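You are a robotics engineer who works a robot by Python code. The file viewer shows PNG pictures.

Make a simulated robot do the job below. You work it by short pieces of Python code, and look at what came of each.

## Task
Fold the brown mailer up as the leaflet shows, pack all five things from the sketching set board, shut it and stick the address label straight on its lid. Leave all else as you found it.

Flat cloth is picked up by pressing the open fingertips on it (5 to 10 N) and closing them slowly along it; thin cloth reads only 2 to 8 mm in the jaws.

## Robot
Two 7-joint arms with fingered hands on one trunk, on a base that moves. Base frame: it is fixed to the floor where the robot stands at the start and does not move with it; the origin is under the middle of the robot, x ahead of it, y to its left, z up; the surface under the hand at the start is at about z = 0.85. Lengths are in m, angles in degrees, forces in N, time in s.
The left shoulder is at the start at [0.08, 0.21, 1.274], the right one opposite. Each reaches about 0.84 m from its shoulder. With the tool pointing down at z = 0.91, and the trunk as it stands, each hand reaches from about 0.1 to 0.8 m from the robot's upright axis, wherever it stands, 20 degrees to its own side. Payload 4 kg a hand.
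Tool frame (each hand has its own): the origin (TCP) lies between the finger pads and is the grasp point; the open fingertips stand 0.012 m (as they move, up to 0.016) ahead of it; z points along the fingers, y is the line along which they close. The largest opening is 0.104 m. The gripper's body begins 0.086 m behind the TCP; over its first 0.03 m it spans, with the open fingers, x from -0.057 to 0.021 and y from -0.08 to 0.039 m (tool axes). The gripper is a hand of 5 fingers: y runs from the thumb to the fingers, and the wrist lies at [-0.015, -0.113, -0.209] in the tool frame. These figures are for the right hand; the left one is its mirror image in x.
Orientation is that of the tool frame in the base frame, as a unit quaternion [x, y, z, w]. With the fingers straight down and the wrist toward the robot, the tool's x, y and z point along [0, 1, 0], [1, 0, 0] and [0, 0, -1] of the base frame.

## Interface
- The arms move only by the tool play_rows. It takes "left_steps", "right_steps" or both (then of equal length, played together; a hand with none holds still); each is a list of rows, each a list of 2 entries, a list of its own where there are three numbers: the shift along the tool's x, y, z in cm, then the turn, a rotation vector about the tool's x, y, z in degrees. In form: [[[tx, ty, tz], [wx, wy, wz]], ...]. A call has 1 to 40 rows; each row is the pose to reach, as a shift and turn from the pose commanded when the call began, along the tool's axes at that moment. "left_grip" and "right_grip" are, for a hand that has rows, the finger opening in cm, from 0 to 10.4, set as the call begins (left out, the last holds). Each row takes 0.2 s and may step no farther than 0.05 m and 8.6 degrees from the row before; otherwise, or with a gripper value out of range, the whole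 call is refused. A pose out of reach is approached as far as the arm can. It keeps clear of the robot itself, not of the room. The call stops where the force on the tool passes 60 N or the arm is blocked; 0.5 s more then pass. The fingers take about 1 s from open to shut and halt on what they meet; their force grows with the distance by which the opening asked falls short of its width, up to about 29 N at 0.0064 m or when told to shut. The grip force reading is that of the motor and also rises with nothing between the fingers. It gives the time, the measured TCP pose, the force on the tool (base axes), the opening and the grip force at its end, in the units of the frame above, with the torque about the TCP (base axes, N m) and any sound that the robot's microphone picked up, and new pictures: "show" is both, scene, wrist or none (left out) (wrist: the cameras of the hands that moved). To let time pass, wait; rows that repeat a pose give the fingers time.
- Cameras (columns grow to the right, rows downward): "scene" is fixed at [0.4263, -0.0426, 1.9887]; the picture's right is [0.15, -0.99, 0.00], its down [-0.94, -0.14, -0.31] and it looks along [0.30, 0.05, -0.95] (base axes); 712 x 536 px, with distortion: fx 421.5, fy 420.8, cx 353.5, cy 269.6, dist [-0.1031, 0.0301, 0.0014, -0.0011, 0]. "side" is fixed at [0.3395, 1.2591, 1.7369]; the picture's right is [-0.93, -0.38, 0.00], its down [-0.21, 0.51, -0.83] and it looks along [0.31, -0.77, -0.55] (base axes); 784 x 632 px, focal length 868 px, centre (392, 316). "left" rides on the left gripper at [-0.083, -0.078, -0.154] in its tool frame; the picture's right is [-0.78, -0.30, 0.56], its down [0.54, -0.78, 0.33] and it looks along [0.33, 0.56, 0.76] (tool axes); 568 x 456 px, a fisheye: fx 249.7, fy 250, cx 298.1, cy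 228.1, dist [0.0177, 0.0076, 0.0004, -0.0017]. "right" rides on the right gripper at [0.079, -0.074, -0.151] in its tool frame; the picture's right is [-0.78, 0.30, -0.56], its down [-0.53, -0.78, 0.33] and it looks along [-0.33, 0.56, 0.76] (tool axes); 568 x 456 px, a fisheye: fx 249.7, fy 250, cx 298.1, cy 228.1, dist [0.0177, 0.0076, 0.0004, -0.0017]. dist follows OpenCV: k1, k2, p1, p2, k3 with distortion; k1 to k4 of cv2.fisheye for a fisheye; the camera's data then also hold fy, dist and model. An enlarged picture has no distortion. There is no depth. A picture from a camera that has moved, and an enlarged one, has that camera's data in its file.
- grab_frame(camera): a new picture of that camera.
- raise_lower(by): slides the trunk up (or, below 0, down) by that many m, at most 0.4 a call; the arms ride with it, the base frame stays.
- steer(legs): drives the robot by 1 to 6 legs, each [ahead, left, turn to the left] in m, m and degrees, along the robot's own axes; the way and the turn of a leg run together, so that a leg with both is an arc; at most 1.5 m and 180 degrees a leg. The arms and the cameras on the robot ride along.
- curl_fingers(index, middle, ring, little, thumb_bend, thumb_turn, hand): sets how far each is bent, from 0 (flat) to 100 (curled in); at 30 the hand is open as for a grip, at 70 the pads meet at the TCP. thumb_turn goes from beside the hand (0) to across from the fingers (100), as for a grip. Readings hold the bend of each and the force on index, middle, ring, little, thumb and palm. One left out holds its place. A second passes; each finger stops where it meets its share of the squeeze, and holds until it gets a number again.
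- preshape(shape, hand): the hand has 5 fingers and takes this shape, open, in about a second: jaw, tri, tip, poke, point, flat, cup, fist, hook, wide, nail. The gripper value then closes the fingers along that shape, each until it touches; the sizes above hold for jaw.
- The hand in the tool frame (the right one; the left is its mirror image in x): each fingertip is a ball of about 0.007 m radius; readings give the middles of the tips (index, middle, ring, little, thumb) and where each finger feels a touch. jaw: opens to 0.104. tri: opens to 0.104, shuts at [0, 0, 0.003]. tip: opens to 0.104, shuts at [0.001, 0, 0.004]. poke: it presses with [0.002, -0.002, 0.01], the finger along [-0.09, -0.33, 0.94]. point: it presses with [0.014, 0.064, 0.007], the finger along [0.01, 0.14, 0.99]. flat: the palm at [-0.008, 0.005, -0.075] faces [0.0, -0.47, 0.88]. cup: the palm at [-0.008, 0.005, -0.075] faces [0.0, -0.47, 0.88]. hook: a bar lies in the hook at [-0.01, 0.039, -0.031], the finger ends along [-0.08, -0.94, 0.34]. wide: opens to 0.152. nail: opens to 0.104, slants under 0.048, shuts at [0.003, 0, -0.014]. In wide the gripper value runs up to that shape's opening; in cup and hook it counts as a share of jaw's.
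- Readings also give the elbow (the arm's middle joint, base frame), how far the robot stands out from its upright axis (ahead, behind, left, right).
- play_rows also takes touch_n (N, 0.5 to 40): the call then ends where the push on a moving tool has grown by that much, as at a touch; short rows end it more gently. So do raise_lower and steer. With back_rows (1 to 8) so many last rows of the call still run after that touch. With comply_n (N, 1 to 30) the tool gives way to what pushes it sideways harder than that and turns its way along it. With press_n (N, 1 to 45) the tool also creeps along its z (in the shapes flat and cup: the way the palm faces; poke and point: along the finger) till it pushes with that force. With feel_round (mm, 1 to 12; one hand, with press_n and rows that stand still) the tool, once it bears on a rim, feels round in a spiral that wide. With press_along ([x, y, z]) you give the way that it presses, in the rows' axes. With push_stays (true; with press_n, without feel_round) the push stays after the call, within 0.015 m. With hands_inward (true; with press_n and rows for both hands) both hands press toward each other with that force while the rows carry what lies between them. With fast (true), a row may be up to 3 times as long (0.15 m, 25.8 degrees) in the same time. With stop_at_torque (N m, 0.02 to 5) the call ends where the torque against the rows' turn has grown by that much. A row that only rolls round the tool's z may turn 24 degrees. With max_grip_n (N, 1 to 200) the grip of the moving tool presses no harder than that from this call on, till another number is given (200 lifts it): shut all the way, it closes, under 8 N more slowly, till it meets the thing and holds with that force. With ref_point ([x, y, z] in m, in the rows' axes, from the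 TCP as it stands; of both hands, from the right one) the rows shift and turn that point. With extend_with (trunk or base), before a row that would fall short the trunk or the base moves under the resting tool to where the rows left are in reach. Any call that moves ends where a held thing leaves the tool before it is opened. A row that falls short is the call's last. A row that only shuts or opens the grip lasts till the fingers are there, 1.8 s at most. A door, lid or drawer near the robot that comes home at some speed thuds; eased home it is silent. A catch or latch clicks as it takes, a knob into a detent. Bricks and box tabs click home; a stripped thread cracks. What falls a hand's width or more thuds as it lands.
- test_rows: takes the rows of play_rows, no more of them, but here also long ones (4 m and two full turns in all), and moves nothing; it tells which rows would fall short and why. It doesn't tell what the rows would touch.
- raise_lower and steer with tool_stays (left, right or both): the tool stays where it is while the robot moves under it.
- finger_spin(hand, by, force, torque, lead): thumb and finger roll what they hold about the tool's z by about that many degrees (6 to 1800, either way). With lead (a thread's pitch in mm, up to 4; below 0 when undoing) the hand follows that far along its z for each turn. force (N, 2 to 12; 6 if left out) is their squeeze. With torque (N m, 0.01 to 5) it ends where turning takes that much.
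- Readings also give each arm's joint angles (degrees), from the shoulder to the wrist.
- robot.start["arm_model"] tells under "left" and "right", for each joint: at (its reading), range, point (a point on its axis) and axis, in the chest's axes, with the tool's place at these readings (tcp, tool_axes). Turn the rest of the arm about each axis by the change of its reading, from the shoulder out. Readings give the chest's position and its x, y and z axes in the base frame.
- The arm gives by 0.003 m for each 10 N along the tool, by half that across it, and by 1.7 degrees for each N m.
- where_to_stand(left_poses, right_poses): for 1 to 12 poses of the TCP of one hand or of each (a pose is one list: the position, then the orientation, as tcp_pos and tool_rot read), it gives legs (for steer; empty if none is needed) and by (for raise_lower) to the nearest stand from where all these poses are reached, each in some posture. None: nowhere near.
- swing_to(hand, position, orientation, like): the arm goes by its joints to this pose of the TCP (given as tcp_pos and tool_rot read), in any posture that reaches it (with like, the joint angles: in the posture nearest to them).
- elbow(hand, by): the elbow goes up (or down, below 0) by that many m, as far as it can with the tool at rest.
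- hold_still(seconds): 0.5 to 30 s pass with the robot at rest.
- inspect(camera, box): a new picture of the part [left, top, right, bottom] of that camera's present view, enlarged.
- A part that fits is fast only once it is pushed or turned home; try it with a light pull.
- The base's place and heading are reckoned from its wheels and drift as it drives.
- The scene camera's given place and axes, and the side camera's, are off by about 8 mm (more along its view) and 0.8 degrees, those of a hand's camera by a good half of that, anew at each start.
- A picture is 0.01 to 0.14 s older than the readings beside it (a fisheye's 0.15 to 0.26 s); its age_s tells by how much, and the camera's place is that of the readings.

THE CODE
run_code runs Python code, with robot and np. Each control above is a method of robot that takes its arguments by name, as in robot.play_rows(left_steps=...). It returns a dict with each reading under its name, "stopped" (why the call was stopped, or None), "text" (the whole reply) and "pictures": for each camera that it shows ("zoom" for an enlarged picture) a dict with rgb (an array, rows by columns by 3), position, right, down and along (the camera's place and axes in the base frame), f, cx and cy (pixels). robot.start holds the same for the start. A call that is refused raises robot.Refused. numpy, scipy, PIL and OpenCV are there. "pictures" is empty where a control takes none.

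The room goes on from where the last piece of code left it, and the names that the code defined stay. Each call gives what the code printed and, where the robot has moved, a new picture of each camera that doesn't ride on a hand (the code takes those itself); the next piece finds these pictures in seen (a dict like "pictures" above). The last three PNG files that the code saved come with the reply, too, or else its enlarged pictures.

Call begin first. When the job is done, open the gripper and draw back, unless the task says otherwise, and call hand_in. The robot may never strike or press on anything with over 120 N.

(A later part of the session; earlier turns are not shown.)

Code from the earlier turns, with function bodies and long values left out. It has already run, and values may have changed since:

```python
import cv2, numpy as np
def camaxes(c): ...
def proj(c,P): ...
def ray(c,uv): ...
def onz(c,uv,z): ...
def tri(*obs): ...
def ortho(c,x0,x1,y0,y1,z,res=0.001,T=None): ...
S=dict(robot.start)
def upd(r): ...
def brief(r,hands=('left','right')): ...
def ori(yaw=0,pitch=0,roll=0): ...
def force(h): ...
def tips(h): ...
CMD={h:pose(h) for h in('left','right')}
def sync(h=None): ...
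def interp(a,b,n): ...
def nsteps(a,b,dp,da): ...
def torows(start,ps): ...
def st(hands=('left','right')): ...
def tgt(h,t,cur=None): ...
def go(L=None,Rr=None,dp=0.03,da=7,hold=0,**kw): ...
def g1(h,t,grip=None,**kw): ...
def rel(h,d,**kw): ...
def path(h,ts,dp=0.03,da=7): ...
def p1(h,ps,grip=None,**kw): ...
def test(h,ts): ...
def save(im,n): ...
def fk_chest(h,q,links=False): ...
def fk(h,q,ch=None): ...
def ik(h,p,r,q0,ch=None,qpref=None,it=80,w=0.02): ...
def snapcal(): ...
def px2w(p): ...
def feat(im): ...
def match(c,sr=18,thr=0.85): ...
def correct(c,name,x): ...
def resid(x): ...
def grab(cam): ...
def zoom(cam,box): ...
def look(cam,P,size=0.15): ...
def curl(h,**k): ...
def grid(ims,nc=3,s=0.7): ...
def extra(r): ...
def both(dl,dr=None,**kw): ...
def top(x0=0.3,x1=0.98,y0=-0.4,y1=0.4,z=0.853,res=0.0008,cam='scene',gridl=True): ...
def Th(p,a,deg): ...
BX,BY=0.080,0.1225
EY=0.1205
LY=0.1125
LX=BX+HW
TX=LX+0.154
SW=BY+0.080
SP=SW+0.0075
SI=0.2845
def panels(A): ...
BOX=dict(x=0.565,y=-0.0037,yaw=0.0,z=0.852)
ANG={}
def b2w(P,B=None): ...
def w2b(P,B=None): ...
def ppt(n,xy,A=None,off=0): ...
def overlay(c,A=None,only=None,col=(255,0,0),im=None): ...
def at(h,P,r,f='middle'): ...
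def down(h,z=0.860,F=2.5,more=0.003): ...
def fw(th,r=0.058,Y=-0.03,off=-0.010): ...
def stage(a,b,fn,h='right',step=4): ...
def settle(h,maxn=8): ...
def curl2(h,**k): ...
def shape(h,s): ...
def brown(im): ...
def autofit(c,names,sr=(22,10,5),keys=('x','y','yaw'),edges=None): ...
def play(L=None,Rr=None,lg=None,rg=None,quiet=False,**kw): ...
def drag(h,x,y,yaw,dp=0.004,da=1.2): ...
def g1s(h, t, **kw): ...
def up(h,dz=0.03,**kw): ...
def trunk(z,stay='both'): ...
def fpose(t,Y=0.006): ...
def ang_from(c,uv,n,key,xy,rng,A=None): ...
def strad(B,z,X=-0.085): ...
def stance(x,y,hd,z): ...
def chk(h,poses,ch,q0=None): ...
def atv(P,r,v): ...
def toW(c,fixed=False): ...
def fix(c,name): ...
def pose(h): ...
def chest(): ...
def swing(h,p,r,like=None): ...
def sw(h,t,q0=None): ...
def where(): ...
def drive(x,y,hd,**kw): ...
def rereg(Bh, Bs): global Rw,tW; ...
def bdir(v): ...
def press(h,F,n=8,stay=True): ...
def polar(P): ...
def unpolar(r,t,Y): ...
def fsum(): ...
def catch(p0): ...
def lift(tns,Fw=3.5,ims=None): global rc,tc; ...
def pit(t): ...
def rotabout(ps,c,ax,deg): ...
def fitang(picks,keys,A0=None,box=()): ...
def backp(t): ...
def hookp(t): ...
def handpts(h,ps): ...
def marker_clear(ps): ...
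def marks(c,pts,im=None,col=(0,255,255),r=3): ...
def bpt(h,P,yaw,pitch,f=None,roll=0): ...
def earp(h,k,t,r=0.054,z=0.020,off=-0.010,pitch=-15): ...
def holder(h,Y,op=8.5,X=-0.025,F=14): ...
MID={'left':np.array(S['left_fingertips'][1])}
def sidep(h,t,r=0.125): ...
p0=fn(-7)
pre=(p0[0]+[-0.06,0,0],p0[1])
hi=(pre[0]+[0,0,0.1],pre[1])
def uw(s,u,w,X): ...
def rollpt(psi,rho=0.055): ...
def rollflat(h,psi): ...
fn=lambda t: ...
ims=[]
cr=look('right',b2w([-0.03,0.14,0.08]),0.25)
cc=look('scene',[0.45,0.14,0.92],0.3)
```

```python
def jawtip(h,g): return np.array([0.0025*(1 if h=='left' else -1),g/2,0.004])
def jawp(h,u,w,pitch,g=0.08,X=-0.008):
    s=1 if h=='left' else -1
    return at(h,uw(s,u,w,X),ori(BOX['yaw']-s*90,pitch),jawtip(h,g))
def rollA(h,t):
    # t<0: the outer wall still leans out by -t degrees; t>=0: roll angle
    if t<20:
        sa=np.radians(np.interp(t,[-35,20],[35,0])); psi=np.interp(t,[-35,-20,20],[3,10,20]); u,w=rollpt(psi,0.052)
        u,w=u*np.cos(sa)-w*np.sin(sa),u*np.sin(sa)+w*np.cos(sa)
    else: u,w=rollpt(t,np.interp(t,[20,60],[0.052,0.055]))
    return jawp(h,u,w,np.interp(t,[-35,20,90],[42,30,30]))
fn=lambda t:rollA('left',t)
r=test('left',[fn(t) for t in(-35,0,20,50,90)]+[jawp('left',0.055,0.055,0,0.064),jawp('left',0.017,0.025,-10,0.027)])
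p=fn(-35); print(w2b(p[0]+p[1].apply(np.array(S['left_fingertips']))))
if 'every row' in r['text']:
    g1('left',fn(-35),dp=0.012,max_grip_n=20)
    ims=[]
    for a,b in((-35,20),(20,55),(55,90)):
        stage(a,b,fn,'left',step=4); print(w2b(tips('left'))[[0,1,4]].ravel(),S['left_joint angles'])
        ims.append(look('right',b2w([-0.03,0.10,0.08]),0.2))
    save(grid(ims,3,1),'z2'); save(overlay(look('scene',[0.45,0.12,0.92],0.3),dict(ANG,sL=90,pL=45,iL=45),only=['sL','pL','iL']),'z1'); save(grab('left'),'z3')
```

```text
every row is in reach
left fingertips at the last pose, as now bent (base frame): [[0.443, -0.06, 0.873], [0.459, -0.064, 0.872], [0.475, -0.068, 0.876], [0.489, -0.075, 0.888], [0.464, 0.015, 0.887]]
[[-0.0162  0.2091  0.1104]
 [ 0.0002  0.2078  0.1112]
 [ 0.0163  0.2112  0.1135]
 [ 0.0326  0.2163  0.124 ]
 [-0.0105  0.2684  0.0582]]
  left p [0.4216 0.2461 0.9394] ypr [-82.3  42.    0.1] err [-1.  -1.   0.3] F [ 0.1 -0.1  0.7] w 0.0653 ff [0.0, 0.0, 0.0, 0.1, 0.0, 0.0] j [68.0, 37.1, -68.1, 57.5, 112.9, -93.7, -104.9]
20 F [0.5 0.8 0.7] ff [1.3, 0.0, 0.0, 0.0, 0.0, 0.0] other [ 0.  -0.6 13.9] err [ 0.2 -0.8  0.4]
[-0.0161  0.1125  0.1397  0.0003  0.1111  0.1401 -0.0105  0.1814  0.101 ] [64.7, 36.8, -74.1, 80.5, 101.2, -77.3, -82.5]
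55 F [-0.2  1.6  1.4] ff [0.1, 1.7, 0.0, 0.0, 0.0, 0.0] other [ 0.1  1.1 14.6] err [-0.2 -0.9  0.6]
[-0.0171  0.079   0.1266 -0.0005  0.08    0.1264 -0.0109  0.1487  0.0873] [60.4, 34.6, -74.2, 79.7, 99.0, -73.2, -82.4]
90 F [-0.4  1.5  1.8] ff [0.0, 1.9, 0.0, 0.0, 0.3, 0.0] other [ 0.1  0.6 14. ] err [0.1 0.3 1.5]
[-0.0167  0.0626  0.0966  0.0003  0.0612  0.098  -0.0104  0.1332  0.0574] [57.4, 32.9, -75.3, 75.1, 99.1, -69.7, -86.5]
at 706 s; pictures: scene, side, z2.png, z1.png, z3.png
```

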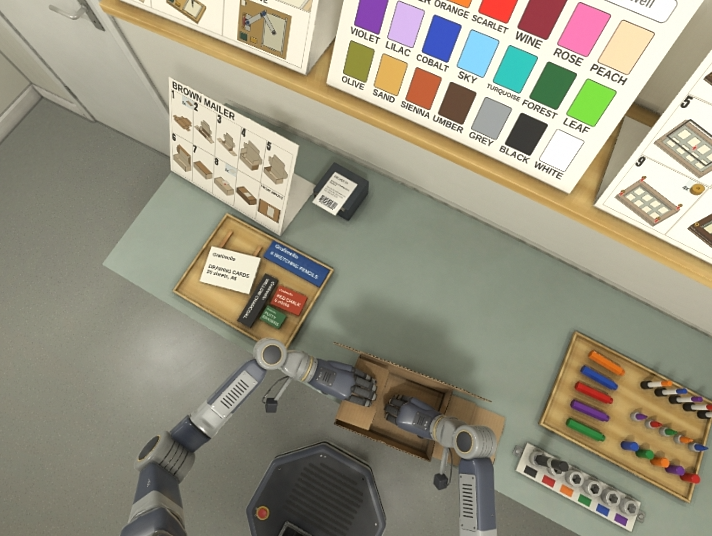

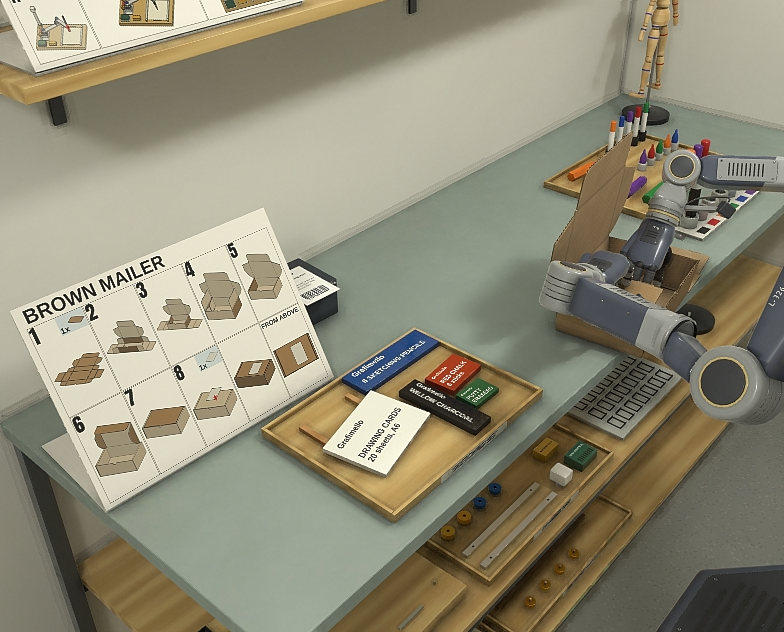

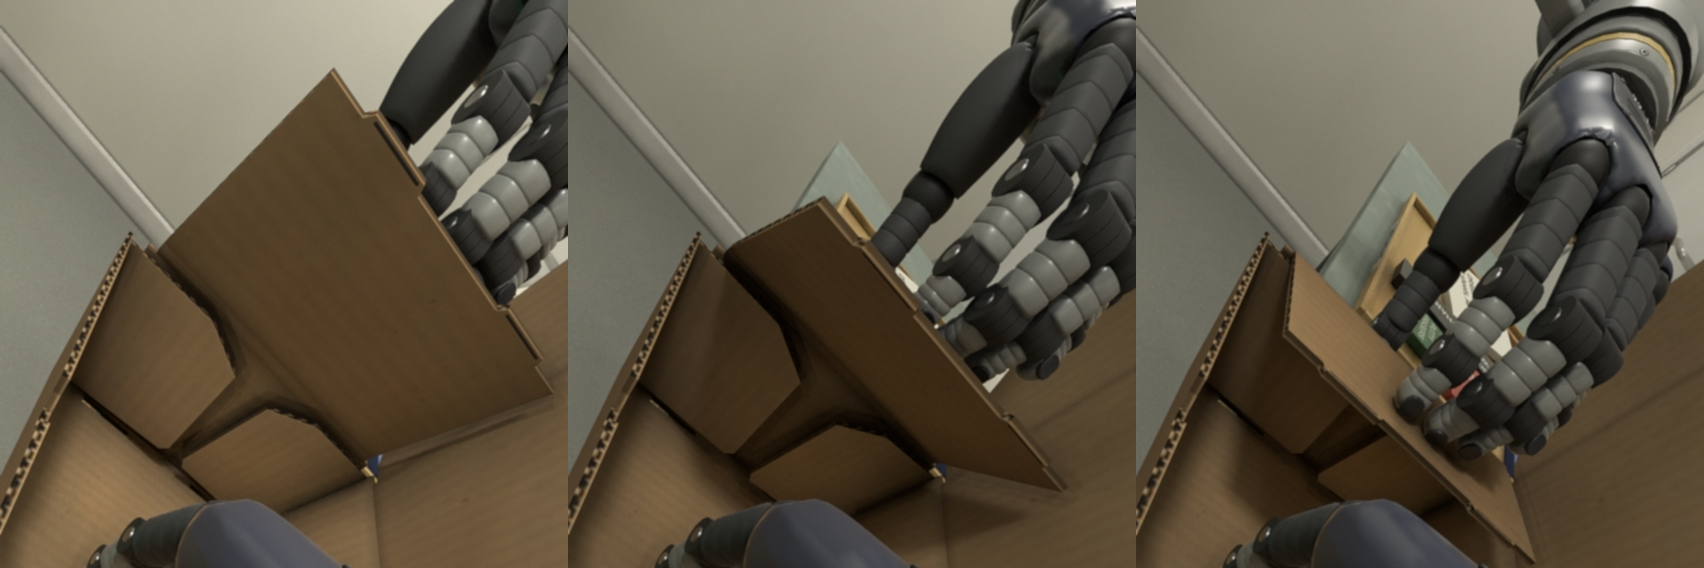

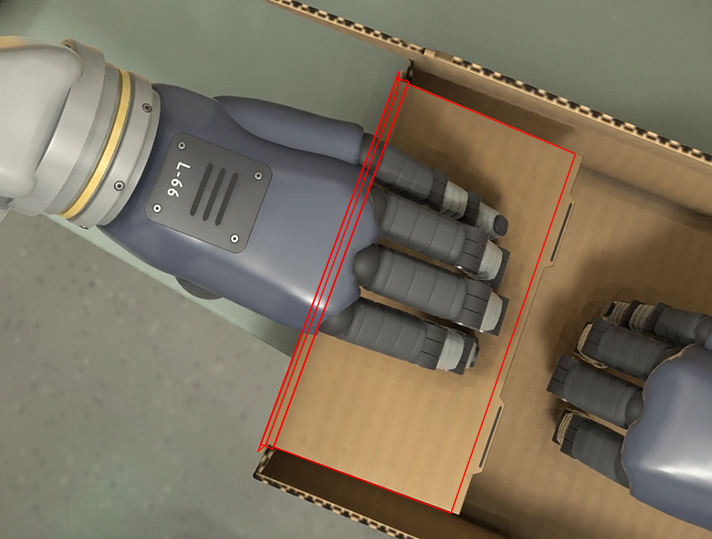

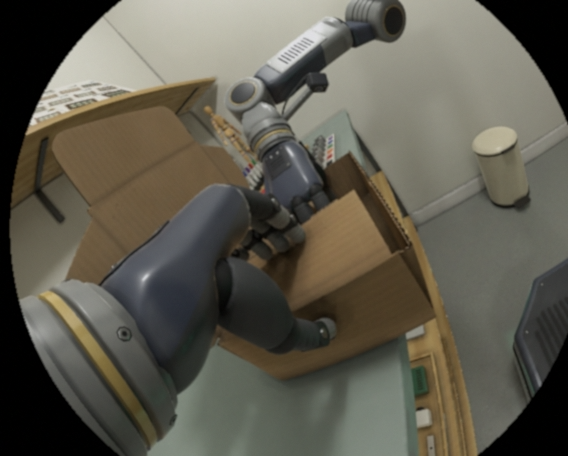

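```python
def rollB(h,psi,rho=0.056):
    u,w=rollpt(psi,rho); wt=np.interp(psi,[90,110,130,150,170,180],[0.055,0.055,0.053,0.046,0.036,0.031])
    du,dw=u+0.0095,w-wt; g=np.hypot(du,dw)
    return jawp(h,u,w,np.degrees(np.arctan2(dw,du)),g),g
def rollto(h,psis):
    o='right' if h=='left' else 'left'
    for psi in psis:
        ps,g=rollB(h,psi)
        r=g1(h,ps,grip=round((g-0.015)*100,2),dp=0.004,da=3,hold=3,quiet=True)
        T=w2b(tips(h))
        print(psi,'g',round(g,4),'w',S[h+'_grip_width'],'mid',T[1][1:],'thumb',T[4][1:],'ff',S[h+'_finger forces'],'F',np.round(force(h),1),'o',np.round(force(o),1))
ims=[]
for q in((102,114,126),(138,150),(160,168)):
    rollto('left',q); ims.append(look('right',b2w([-0.03,0.10,0.05]),0.2))
save(grid(ims,3,1),'z2'); save(overlay(look('scene',[0.45,0.12,0.92],0.3),dict(ANG,sL=90,pL=84,iL=84),only=['sL','pL','iL']),'z1'); save(grab('left'),'z3')
```

```text
102 g 0.0771 w 0.0553 mid [0.0651 0.0825] thumb [0.1307 0.057 ] ff [0.7, 1.2, 0.0, 0.1, 1.4, 0.0] F [0.6 2.6 3.2] o [-0.2  0.3 14.2]
114 g 0.0725 w 0.0585 mid [0.0596 0.0738] thumb [0.1313 0.0592] ff [0.0, 5.5, 0.0, 0.0, 0.2, 0.0] F [0.  2.1 6.4] o [ 0.7  0.8 13.8]
126 g 0.0672 w 0.0488 mid [0.0674 0.0599] thumb [0.1321 0.0563] ff [0.0, 1.2, 0.0, 0.0, 1.7, 0.0] F [0.7 1.7 2.4] o [-0.9  1.3 13.8]
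138 g 0.0611 w 0.0441 mid [0.0715 0.0497] thumb [0.1313 0.0516] ff [0.6, 0.0, 0.5, 0.0, 1.6, 0.0] F [0.4 1.1 2.5] o [ 0.1 -0.4 13.2]
150 g 0.0535 w 0.0352 mid [0.0819 0.0406] thumb [0.1316 0.0495] ff [0.6, 0.1, 0.4, 0.0, 2.4, 0.0] F [-0.1  1.9  2.8] o [ 0.2  0.6 13.7]
160 g 0.0459 w 0.0309 mid [0.0858 0.034 ] thumb [0.1306 0.0432] ff [0.2, 0.0, 0.9, 0.0, 1.7, 0.0] F [-0.6  0.9  2.9] o [ 0.6  0.8 14.4]
168 g 0.039 w 0.0229 mid [0.0946 0.0304] thumb [0.1309 0.0397] ff [0.7, 0.2, 0.3, 0.1, 2.5, 0.0] F [-0.   1.7  3.2] o [-0.6  0.6 15.5]
at 717 s; pictures: scene, side, z2.png, z1.png, z3.png
```

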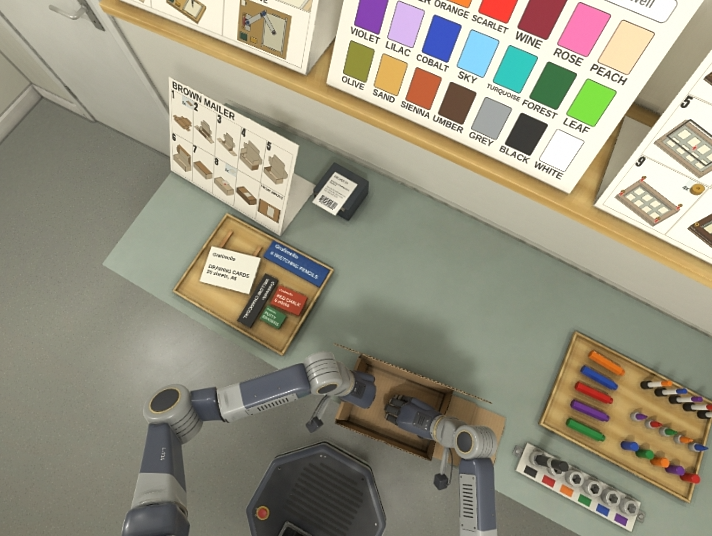

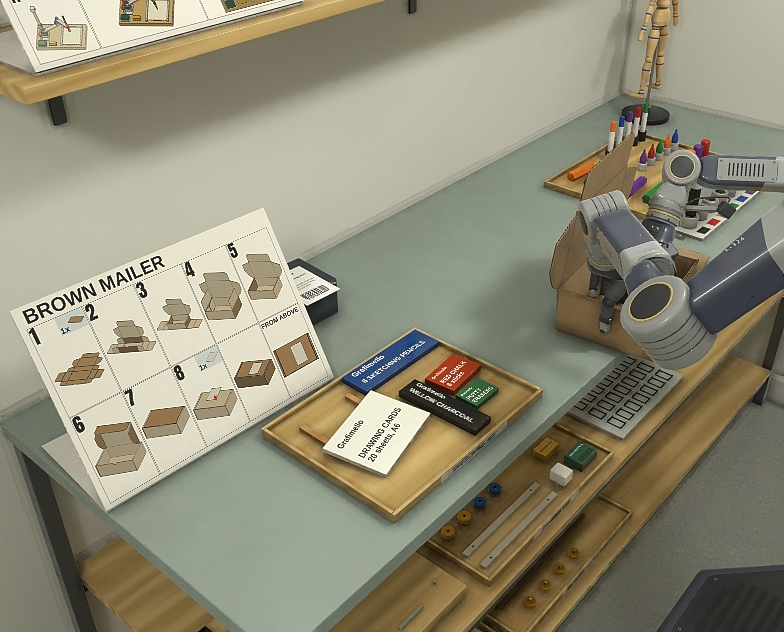

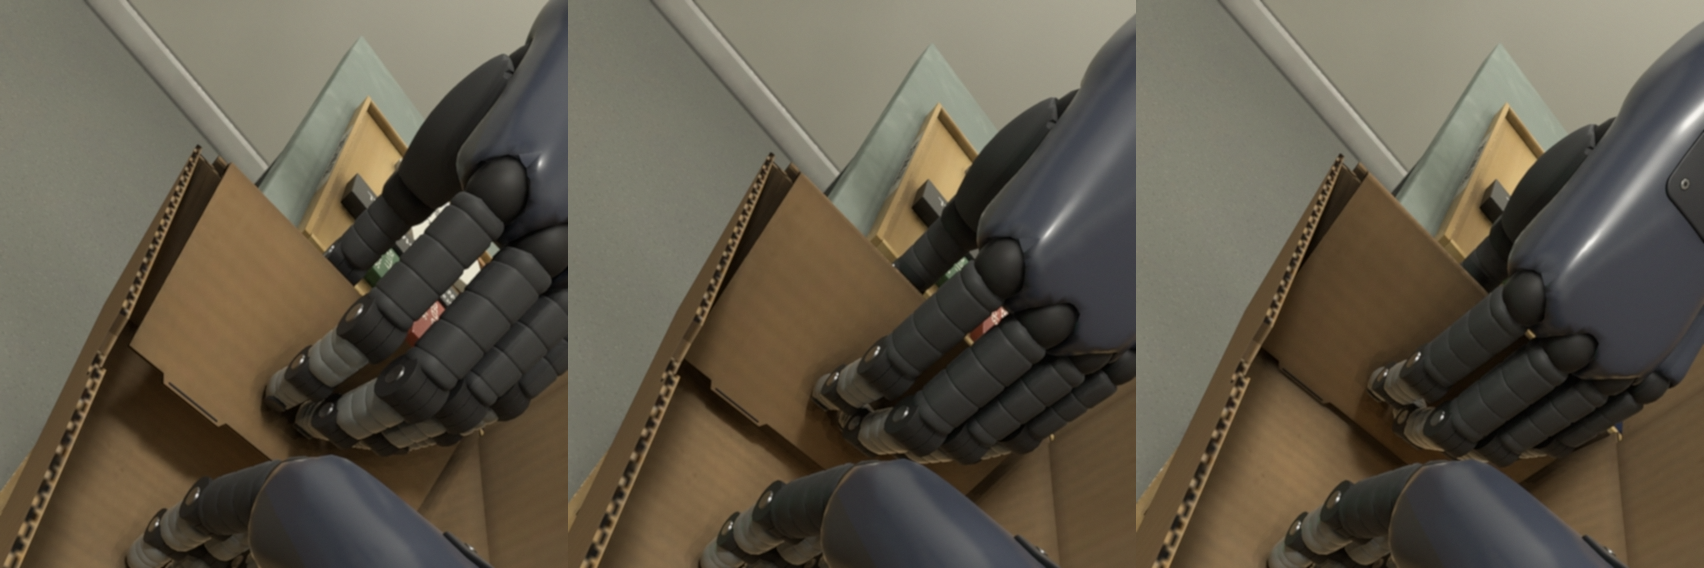

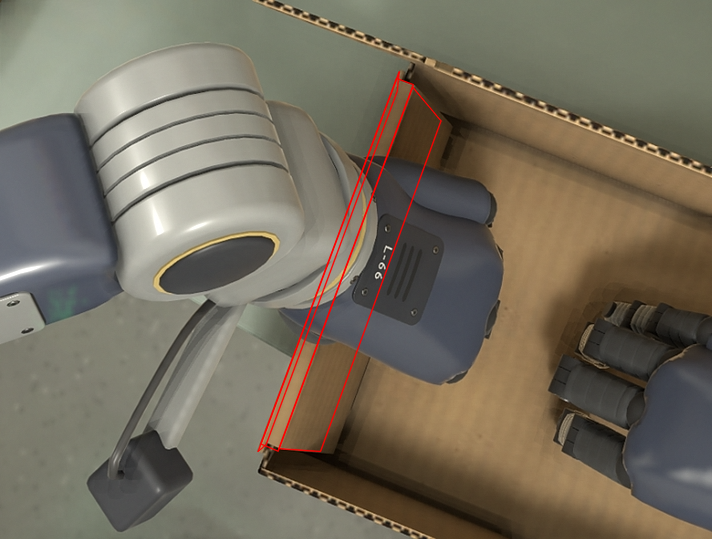

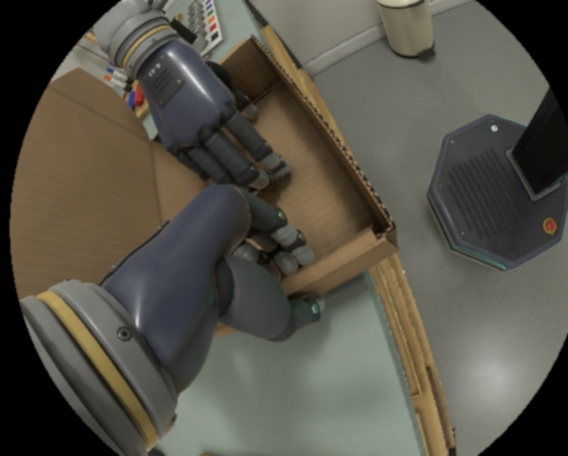

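```python
rollto('left',(174,180))
r=g1('left',CMD['left'],grip=0.5,hold=6,max_grip_n=12); print(r['text'][-600:])
print(w2b(tips('left')))
save(look('right',b2w([-0.03,0.11,0.02]),0.14),'z2'); save(look('scene',[0.45,0.12,0.90],0.25),'z1')
```

```text
174 g 0.0333 w 0.0169 mid [0.1043 0.029 ] thumb [0.1291 0.0356] ff [0.5, 0.1, 0.0, 0.0, 5.9, 0.0] F [-0.9  5.5  3.3] o [ 0.4  0.4 14. ]
  >> stopped in row 2 (left hand): the held thing left the tool; the commanded pose is now the measured one
180 g 0.0274 w 0.0135 mid [0.1087 0.0289] thumb [0.1285 0.0359] ff [6.1, 1.4, 0.7, 0.0, 14.3, 0.0] F [0.3 5.9 1.9] o [ 0.6 -1.1 14.1]
  left p [0.4394 0.1255 0.8851] ypr [-82.2 -14.4  -0.2] err [-0.1 -0.4 -0.9] F [-0.3  5.   1.3] w 0.0125 ff [2.7, 1.0, 0.4, 0.0, 9.2, 0.1] j [38.6, 49.8, -87.1, 80.7, 65.1, -69.2, -43.1]
 0.0031], [-0.0266, 0.0499, -0.0003], [-0.0427, 0.05, -0.0161], [-0.0009, -0.0506, 0.0031]]
right_touch: [-, [-0.0085, 0.0474, 0.0114], -, -, [0.0034, -0.0569, 0.0104]]
right_joint angles: [34.3, 37.1, -67.1, 69.1, 70.3, -74.0, -75.6]
right_elbow: [0.0955, -0.3429, 1.0749]
left joints allow a turn about the tool's z of: [130.0, -140.0]
trunk travel left (down, up): [-0.693, 0.147]
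robot x, y, heading: [0.0009, 0.0313, -18.9]
stands out: [0.528, 0.27, 0.446, 0.398]
chest position: [0.0008, 0.0323, 1.3188]
chest axes: [[0.9458, -0.3248, -0.0012], [0.3248, 0.9458, -0.0009], [0.0014, 0.0004, 1.0]]
[[-0.0161  0.1084  0.0283]
 [-0.0008  0.1085  0.0282]
 [ 0.0181  0.1081  0.0312]
 [ 0.0332  0.1046  0.0419]
 [-0.0097  0.1291  0.0335]]
at 720 s; pictures: scene, side, z2.png, z1.png
```

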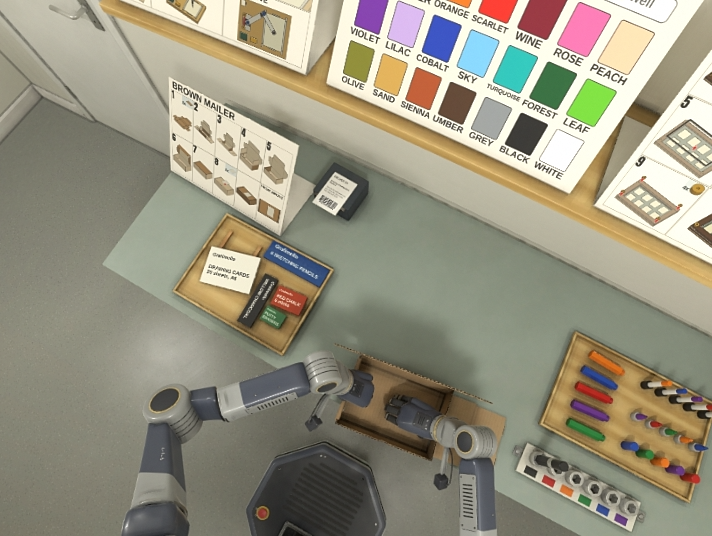

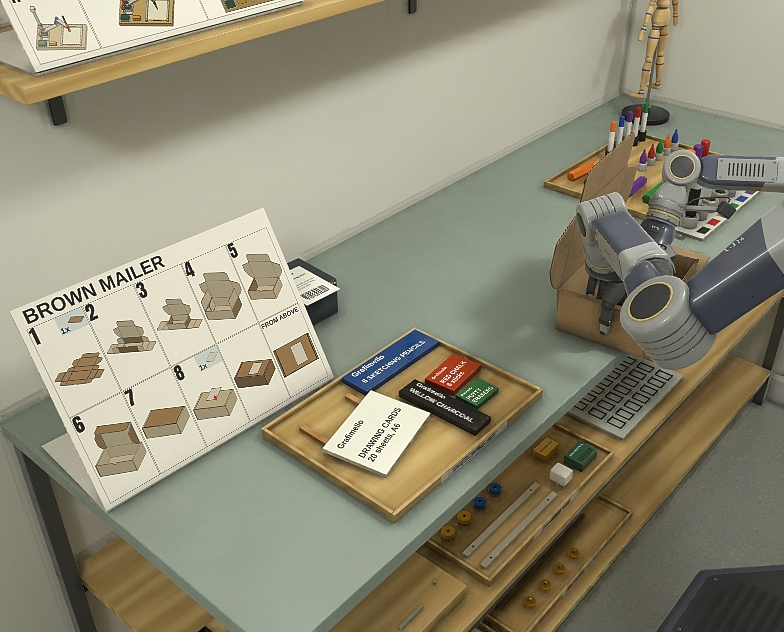

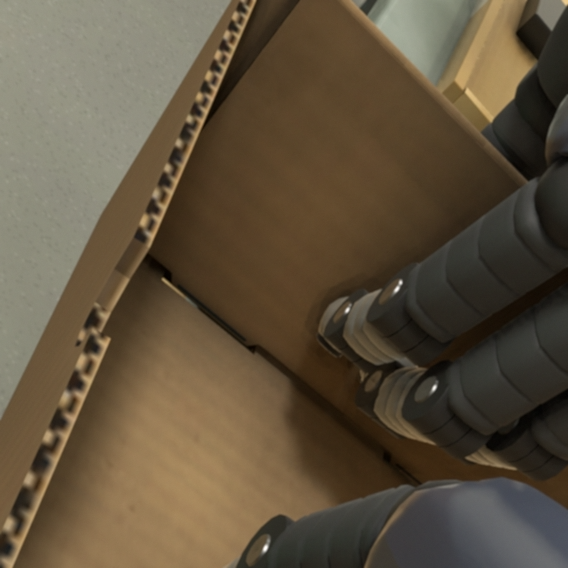

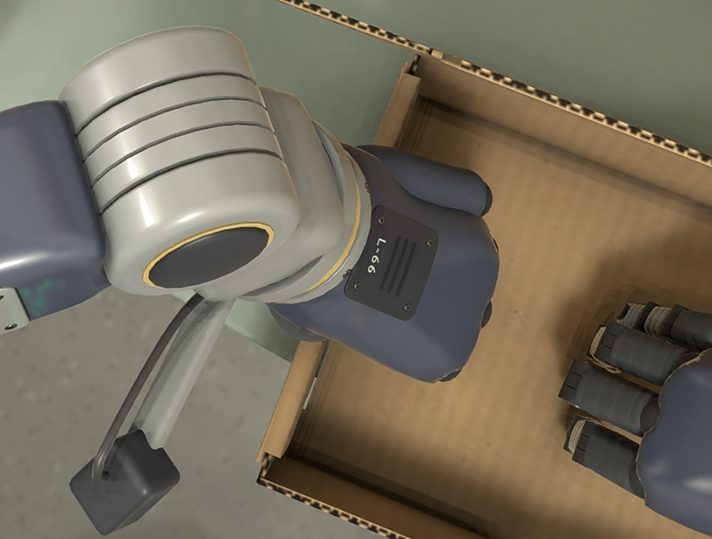

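```python
print([k for k in S if not k.startswith(('left_','right_'))])
r=rel('left',bdir([0,0.0025,0]),dp=0.001,hold=3)
a=look('right',b2w([-0.042,0.117,0.005]),0.07)
r=rel('left',[0,0,-0.003],dp=0.001,hold=3)
b=look('right',b2w([-0.042,0.117,0.005]),0.07)
print(w2b(tips('left')))
save(grid([a,b],2,1),'z1')
```

```text
['stopped', 'text', 'time_s', 'trunk travel left (down, up)', 'robot x, y, heading', 'stands out', 'chest position', 'chest axes', 'pictures', 'arm_model', "left joints allow a turn about the tool's z of", "right joints allow a turn about the tool's z of", 'stopped in row 7 (left hand)', 'stopped in row 7 (right hand)', 'stopped in row 9 (left hand)', 'stopped in row 9 (right hand)', 'stopped in row 6 (left hand)', 'stopped in row 3 (left hand)', 'stopped in row 5 (left hand)', 'stopped in row 12 (right hand)', 'stopped in row 11 (right hand)', 'stopped in row 10 (right hand)', 'right hand out of reach, approached as far as the arm can', 'stopped in row 6 (right hand)', 'stopped in row 3 (right hand)', 'left hand out of reach, approached as far as the arm can', 'stopped in row 2 (left hand)']
  left p [0.4393 0.1259 0.8855] ypr [-82.3 -14.2  -0. ] err [ 0.2 -2.5 -0.5] F [1.  2.6 2.5] w 0.0108 ff [4.0, 1.8, 1.0, 0.1, 9.2, 0.1] j [38.9, 49.8, -87.1, 80.8, 65.3, -69.2, -43.4]
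  left p [0.4394 0.1258 0.8848] ypr [-82.3 -14.2  -0. ] err [ 0.3 -2.6  1.8] F [0.4 2.2 7.3] w 0.0108 ff [4.5, 2.1, 1.0, 0.0, 10.0, 0.0] j [38.8, 49.6, -87.1, 80.6, 65.2, -69.1, -43.6]
[[-0.0155  0.1099  0.0277]
 [ 0.001   0.1086  0.0288]
 [ 0.0179  0.1082  0.03  ]
 [ 0.0327  0.1053  0.0422]
 [-0.0097  0.1294  0.0332]]
at 723 s; pictures: scene, side, z1.png
```

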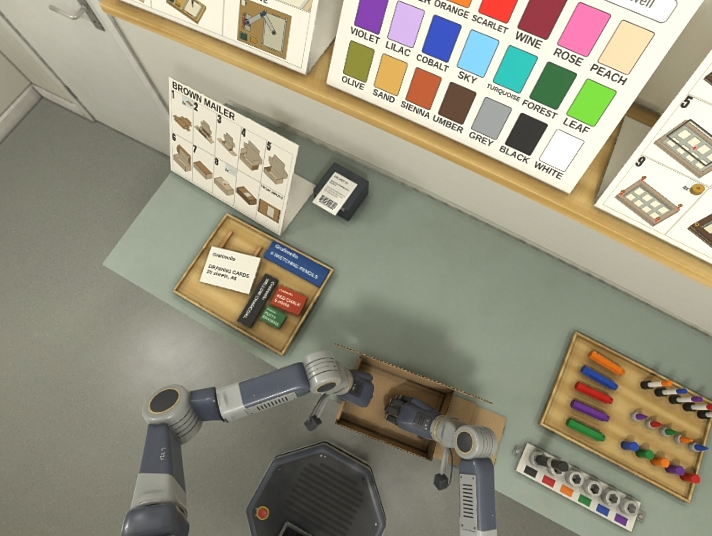

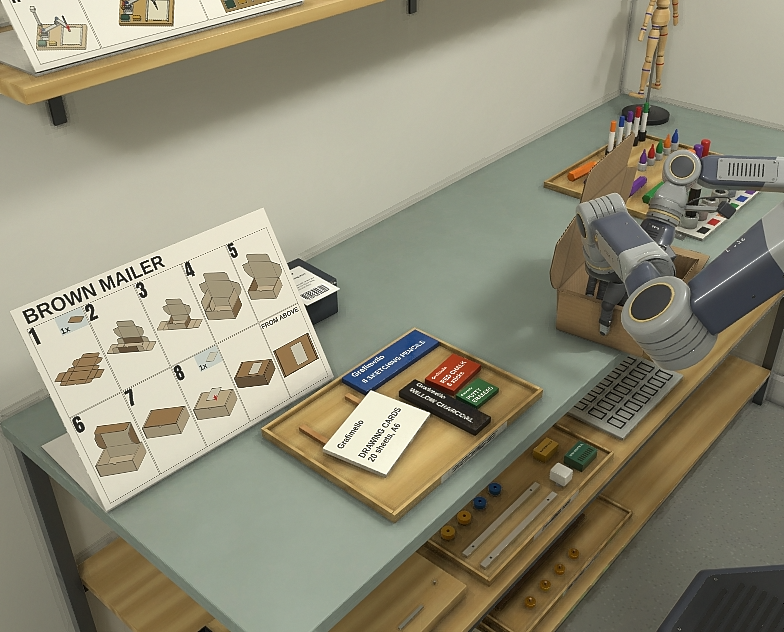

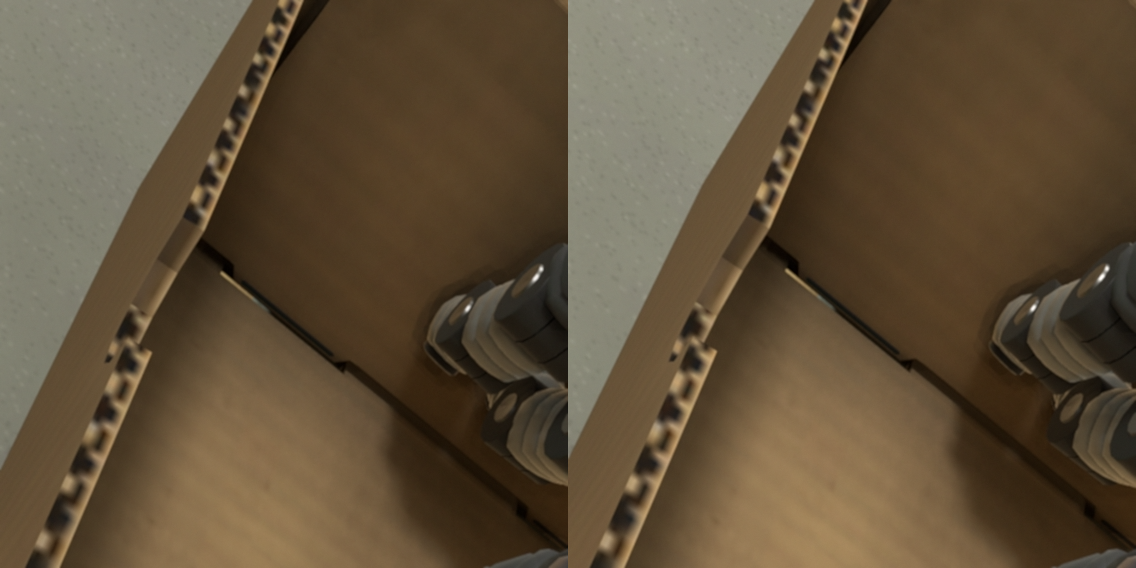

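```python
rel('left',[0,0,0.003],dp=0.001,quiet=True)
r=g1('left',CMD['left'],grip=2.2,hold=6); print(w2b(tips('left')))
a=look('right',b2w([-0.042,0.117,0.005]),0.07)
save(a,'z1'); save(grab('left'),'z2'); save(look('scene',[0.45,0.12,0.90],0.25),'z3')
```

```text
left p [0.4389 0.1257 0.8851] ypr [-82.3 -14.3  -0.3] err [-0.2 -2.7 -0.9] F [-0.4 -1.3 -0.1] w 0.0219 ff [0.9, 0.4, 0.1, 0.1, 0.0, 0.1] j [39.0, 49.6, -87.1, 80.8, 65.2, -69.3, -43.4]
[[-0.0175  0.1048  0.0265]
 [ 0.0007  0.1034  0.0261]
 [ 0.0175  0.1035  0.0292]
 [ 0.0325  0.1014  0.0412]
 [-0.0109  0.1347  0.035 ]]
at 727 s; pictures: scene, side, z1.png, z2.png, z3.png
```

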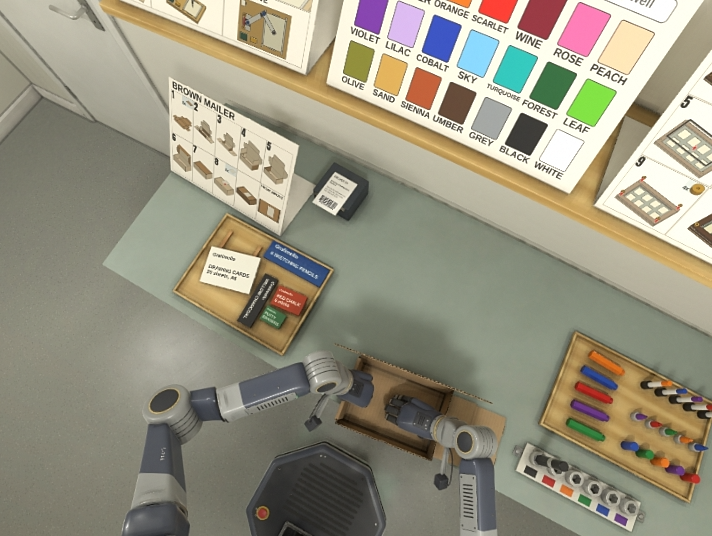

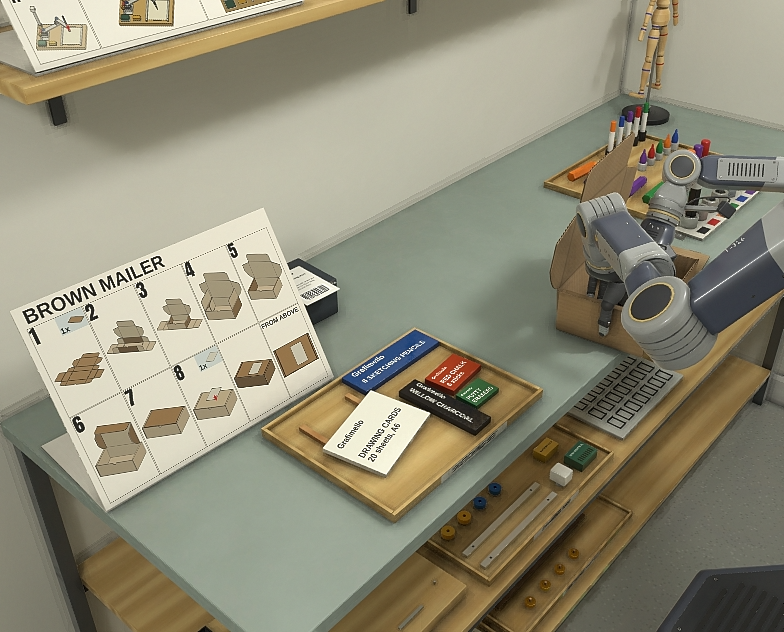

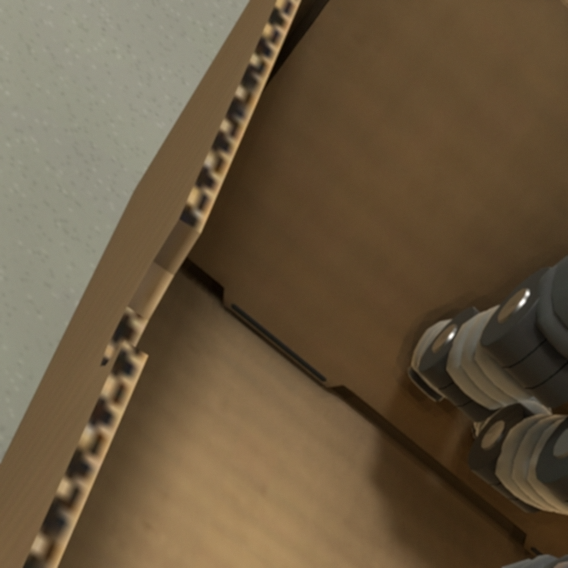

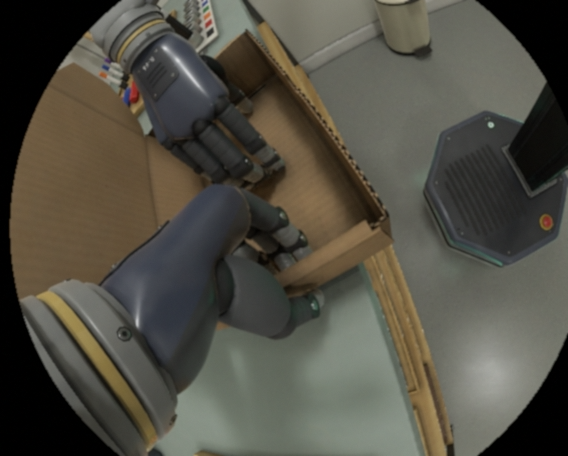

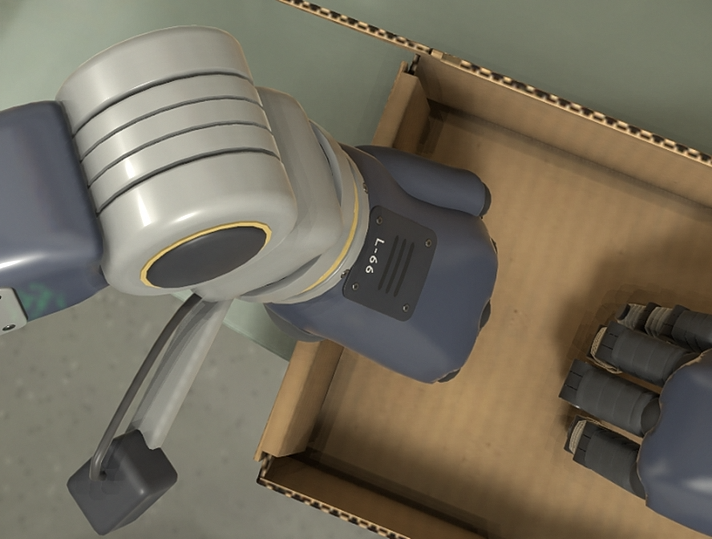

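```python
print(BOX, ANG)
print(BX,BY,EY,LX,LY,TX,SW,SP,SI)
st()
```

```text
{'x': 0.46500206917379777, 'y': 0.010034759630809822, 'yaw': 7.664490549081123, 'z': 0.852} {'f': 84, 'b': 86, 'l': 8, 't': 1, 'ebL': 93, 'efL': 95, 'ebR': 92, 'efR': 97, 'sL': 62, 'pL': 10, 'iL': 10}
0.08 0.1225 0.1205 0.159 0.1125 0.313 0.2025 0.21000000000000002 0.2845
  left p [0.4389 0.1257 0.8851] ypr [-82.3 -14.3  -0.3] err [-0.2 -2.7 -0.9] F [-0.4 -1.3 -0.1] w 0.0219 ff [0.9, 0.4, 0.1, 0.1, 0.0, 0.1] j [39.0, 49.6, -87.1, 80.8, 65.2, -69.3, -43.4]
  right p [ 0.4462 -0.0397  0.8634] ypr [94.4  0.7 -0.3] err [-0.4 -0.3 -0.6] F [ 0.2  0.1 14. ] w 0.0817 ff [0.1, 6.9, 0.0, 0.1, 7.2, 0.0] j [34.2, 37.2, -67.2, 69.2, 70.3, -74.0, -75.4]
at 727 s; pictures: none, as the robot has not moved
```

```python
c=look('side',b2w([0,0.1,0.04]),0.35); save(c['rgb'],'a.png')
c=look('scene',b2w([0,0.05,0.04]),0.45); save(c['rgb'],'b.png')
c=grab('right'); save(c['rgb'],'c.png')
print(w2b(tips('left')))
```

```text
[[-0.0175  0.1048  0.0265]
 [ 0.0007  0.1034  0.0261]
 [ 0.0175  0.1035  0.0292]
 [ 0.0325  0.1014  0.0412]
 [-0.0109  0.1347  0.035 ]]
at 727 s; pictures: a.png.png, b.png.png, c.png.png
```

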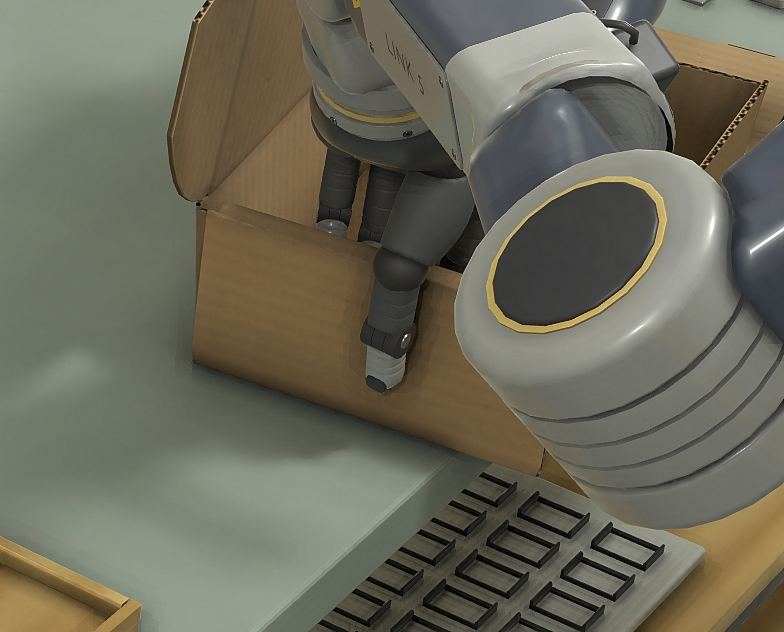

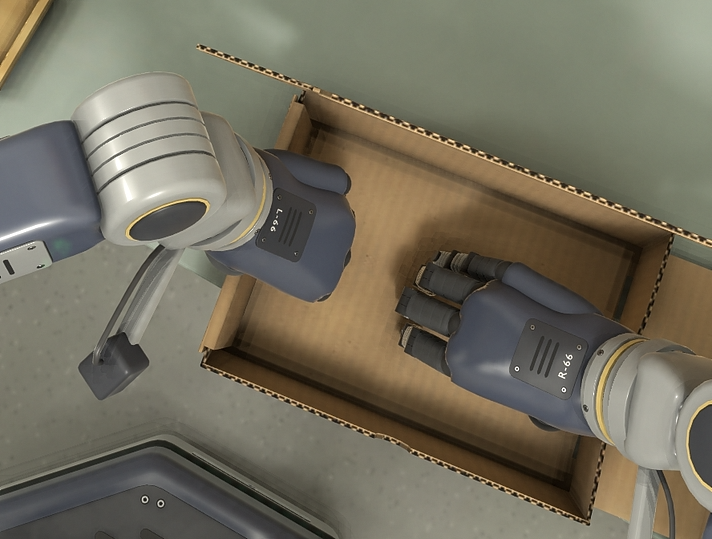

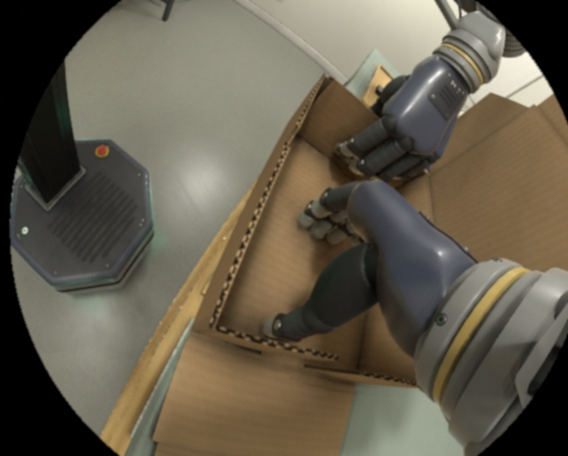

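```python
c=look('right',b2w([-0.042,0.117,0.005]),0.08); save(c['rgb'],'a')
c=look('right',b2w([-0.01,0.117,0.03]),0.2); save(c['rgb'],'b')
c=look('left',b2w([-0.04,0.117,0.04]),0.2); save(c['rgb'],'c')
```

```text
at 727 s; pictures: a.png, b.png, c.png
```

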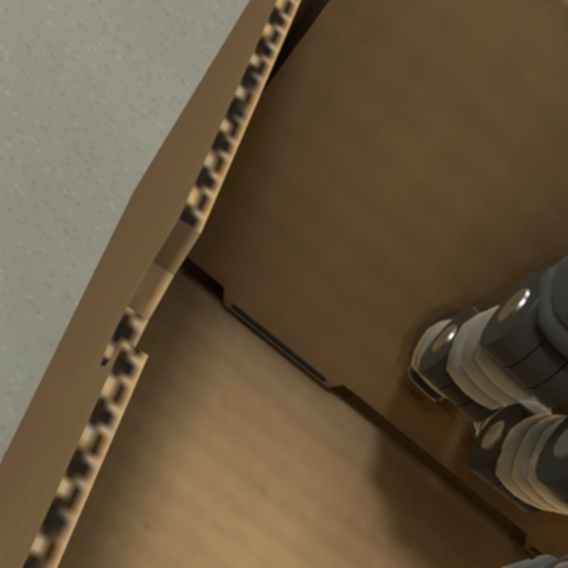

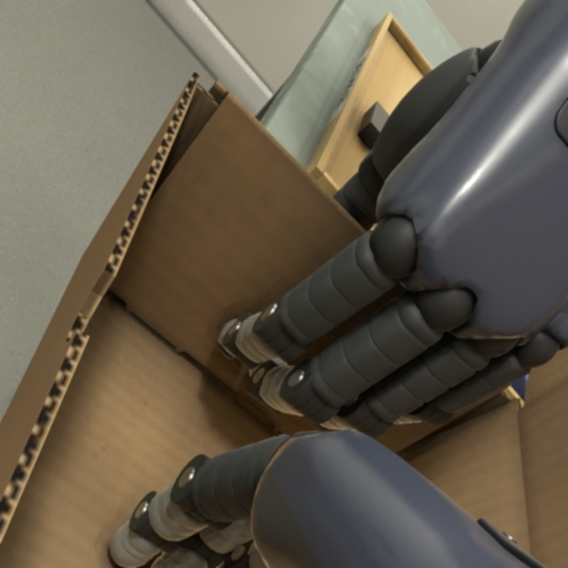

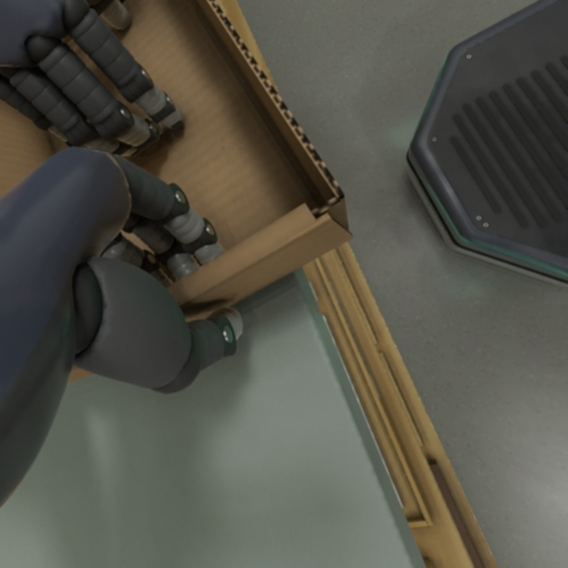

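```python
import cv2
def lines(c,segs,cols=None):
    im=c['rgb'].copy()
    for i,(a,b) in enumerate(segs):
        u=np.array(proj(c,b2w(a)));v=np.array(proj(c,b2w(b)))
        cv2.line(im,tuple(int(round(x)) for x in u),tuple(int(round(x)) for x in v),[(255,0,0),(0,255,0),(0,128,255),(255,255,0)][i%4],1)
    return im
c=look('right',b2w([-0.042,0.115,0.003]),0.045); save(c['rgb'],'a')
save(lines(c,[([-0.07,Y,0.001],[-0.01,Y,0.001]) for Y in (0.105,0.110,0.115,0.120)]),'b')
c=look('scene',b2w([0.0,-0.115,0.003]),0.16); save(c['rgb'],'c')
```

```text
at 727 s; pictures: a.png, b.png, c.png
```

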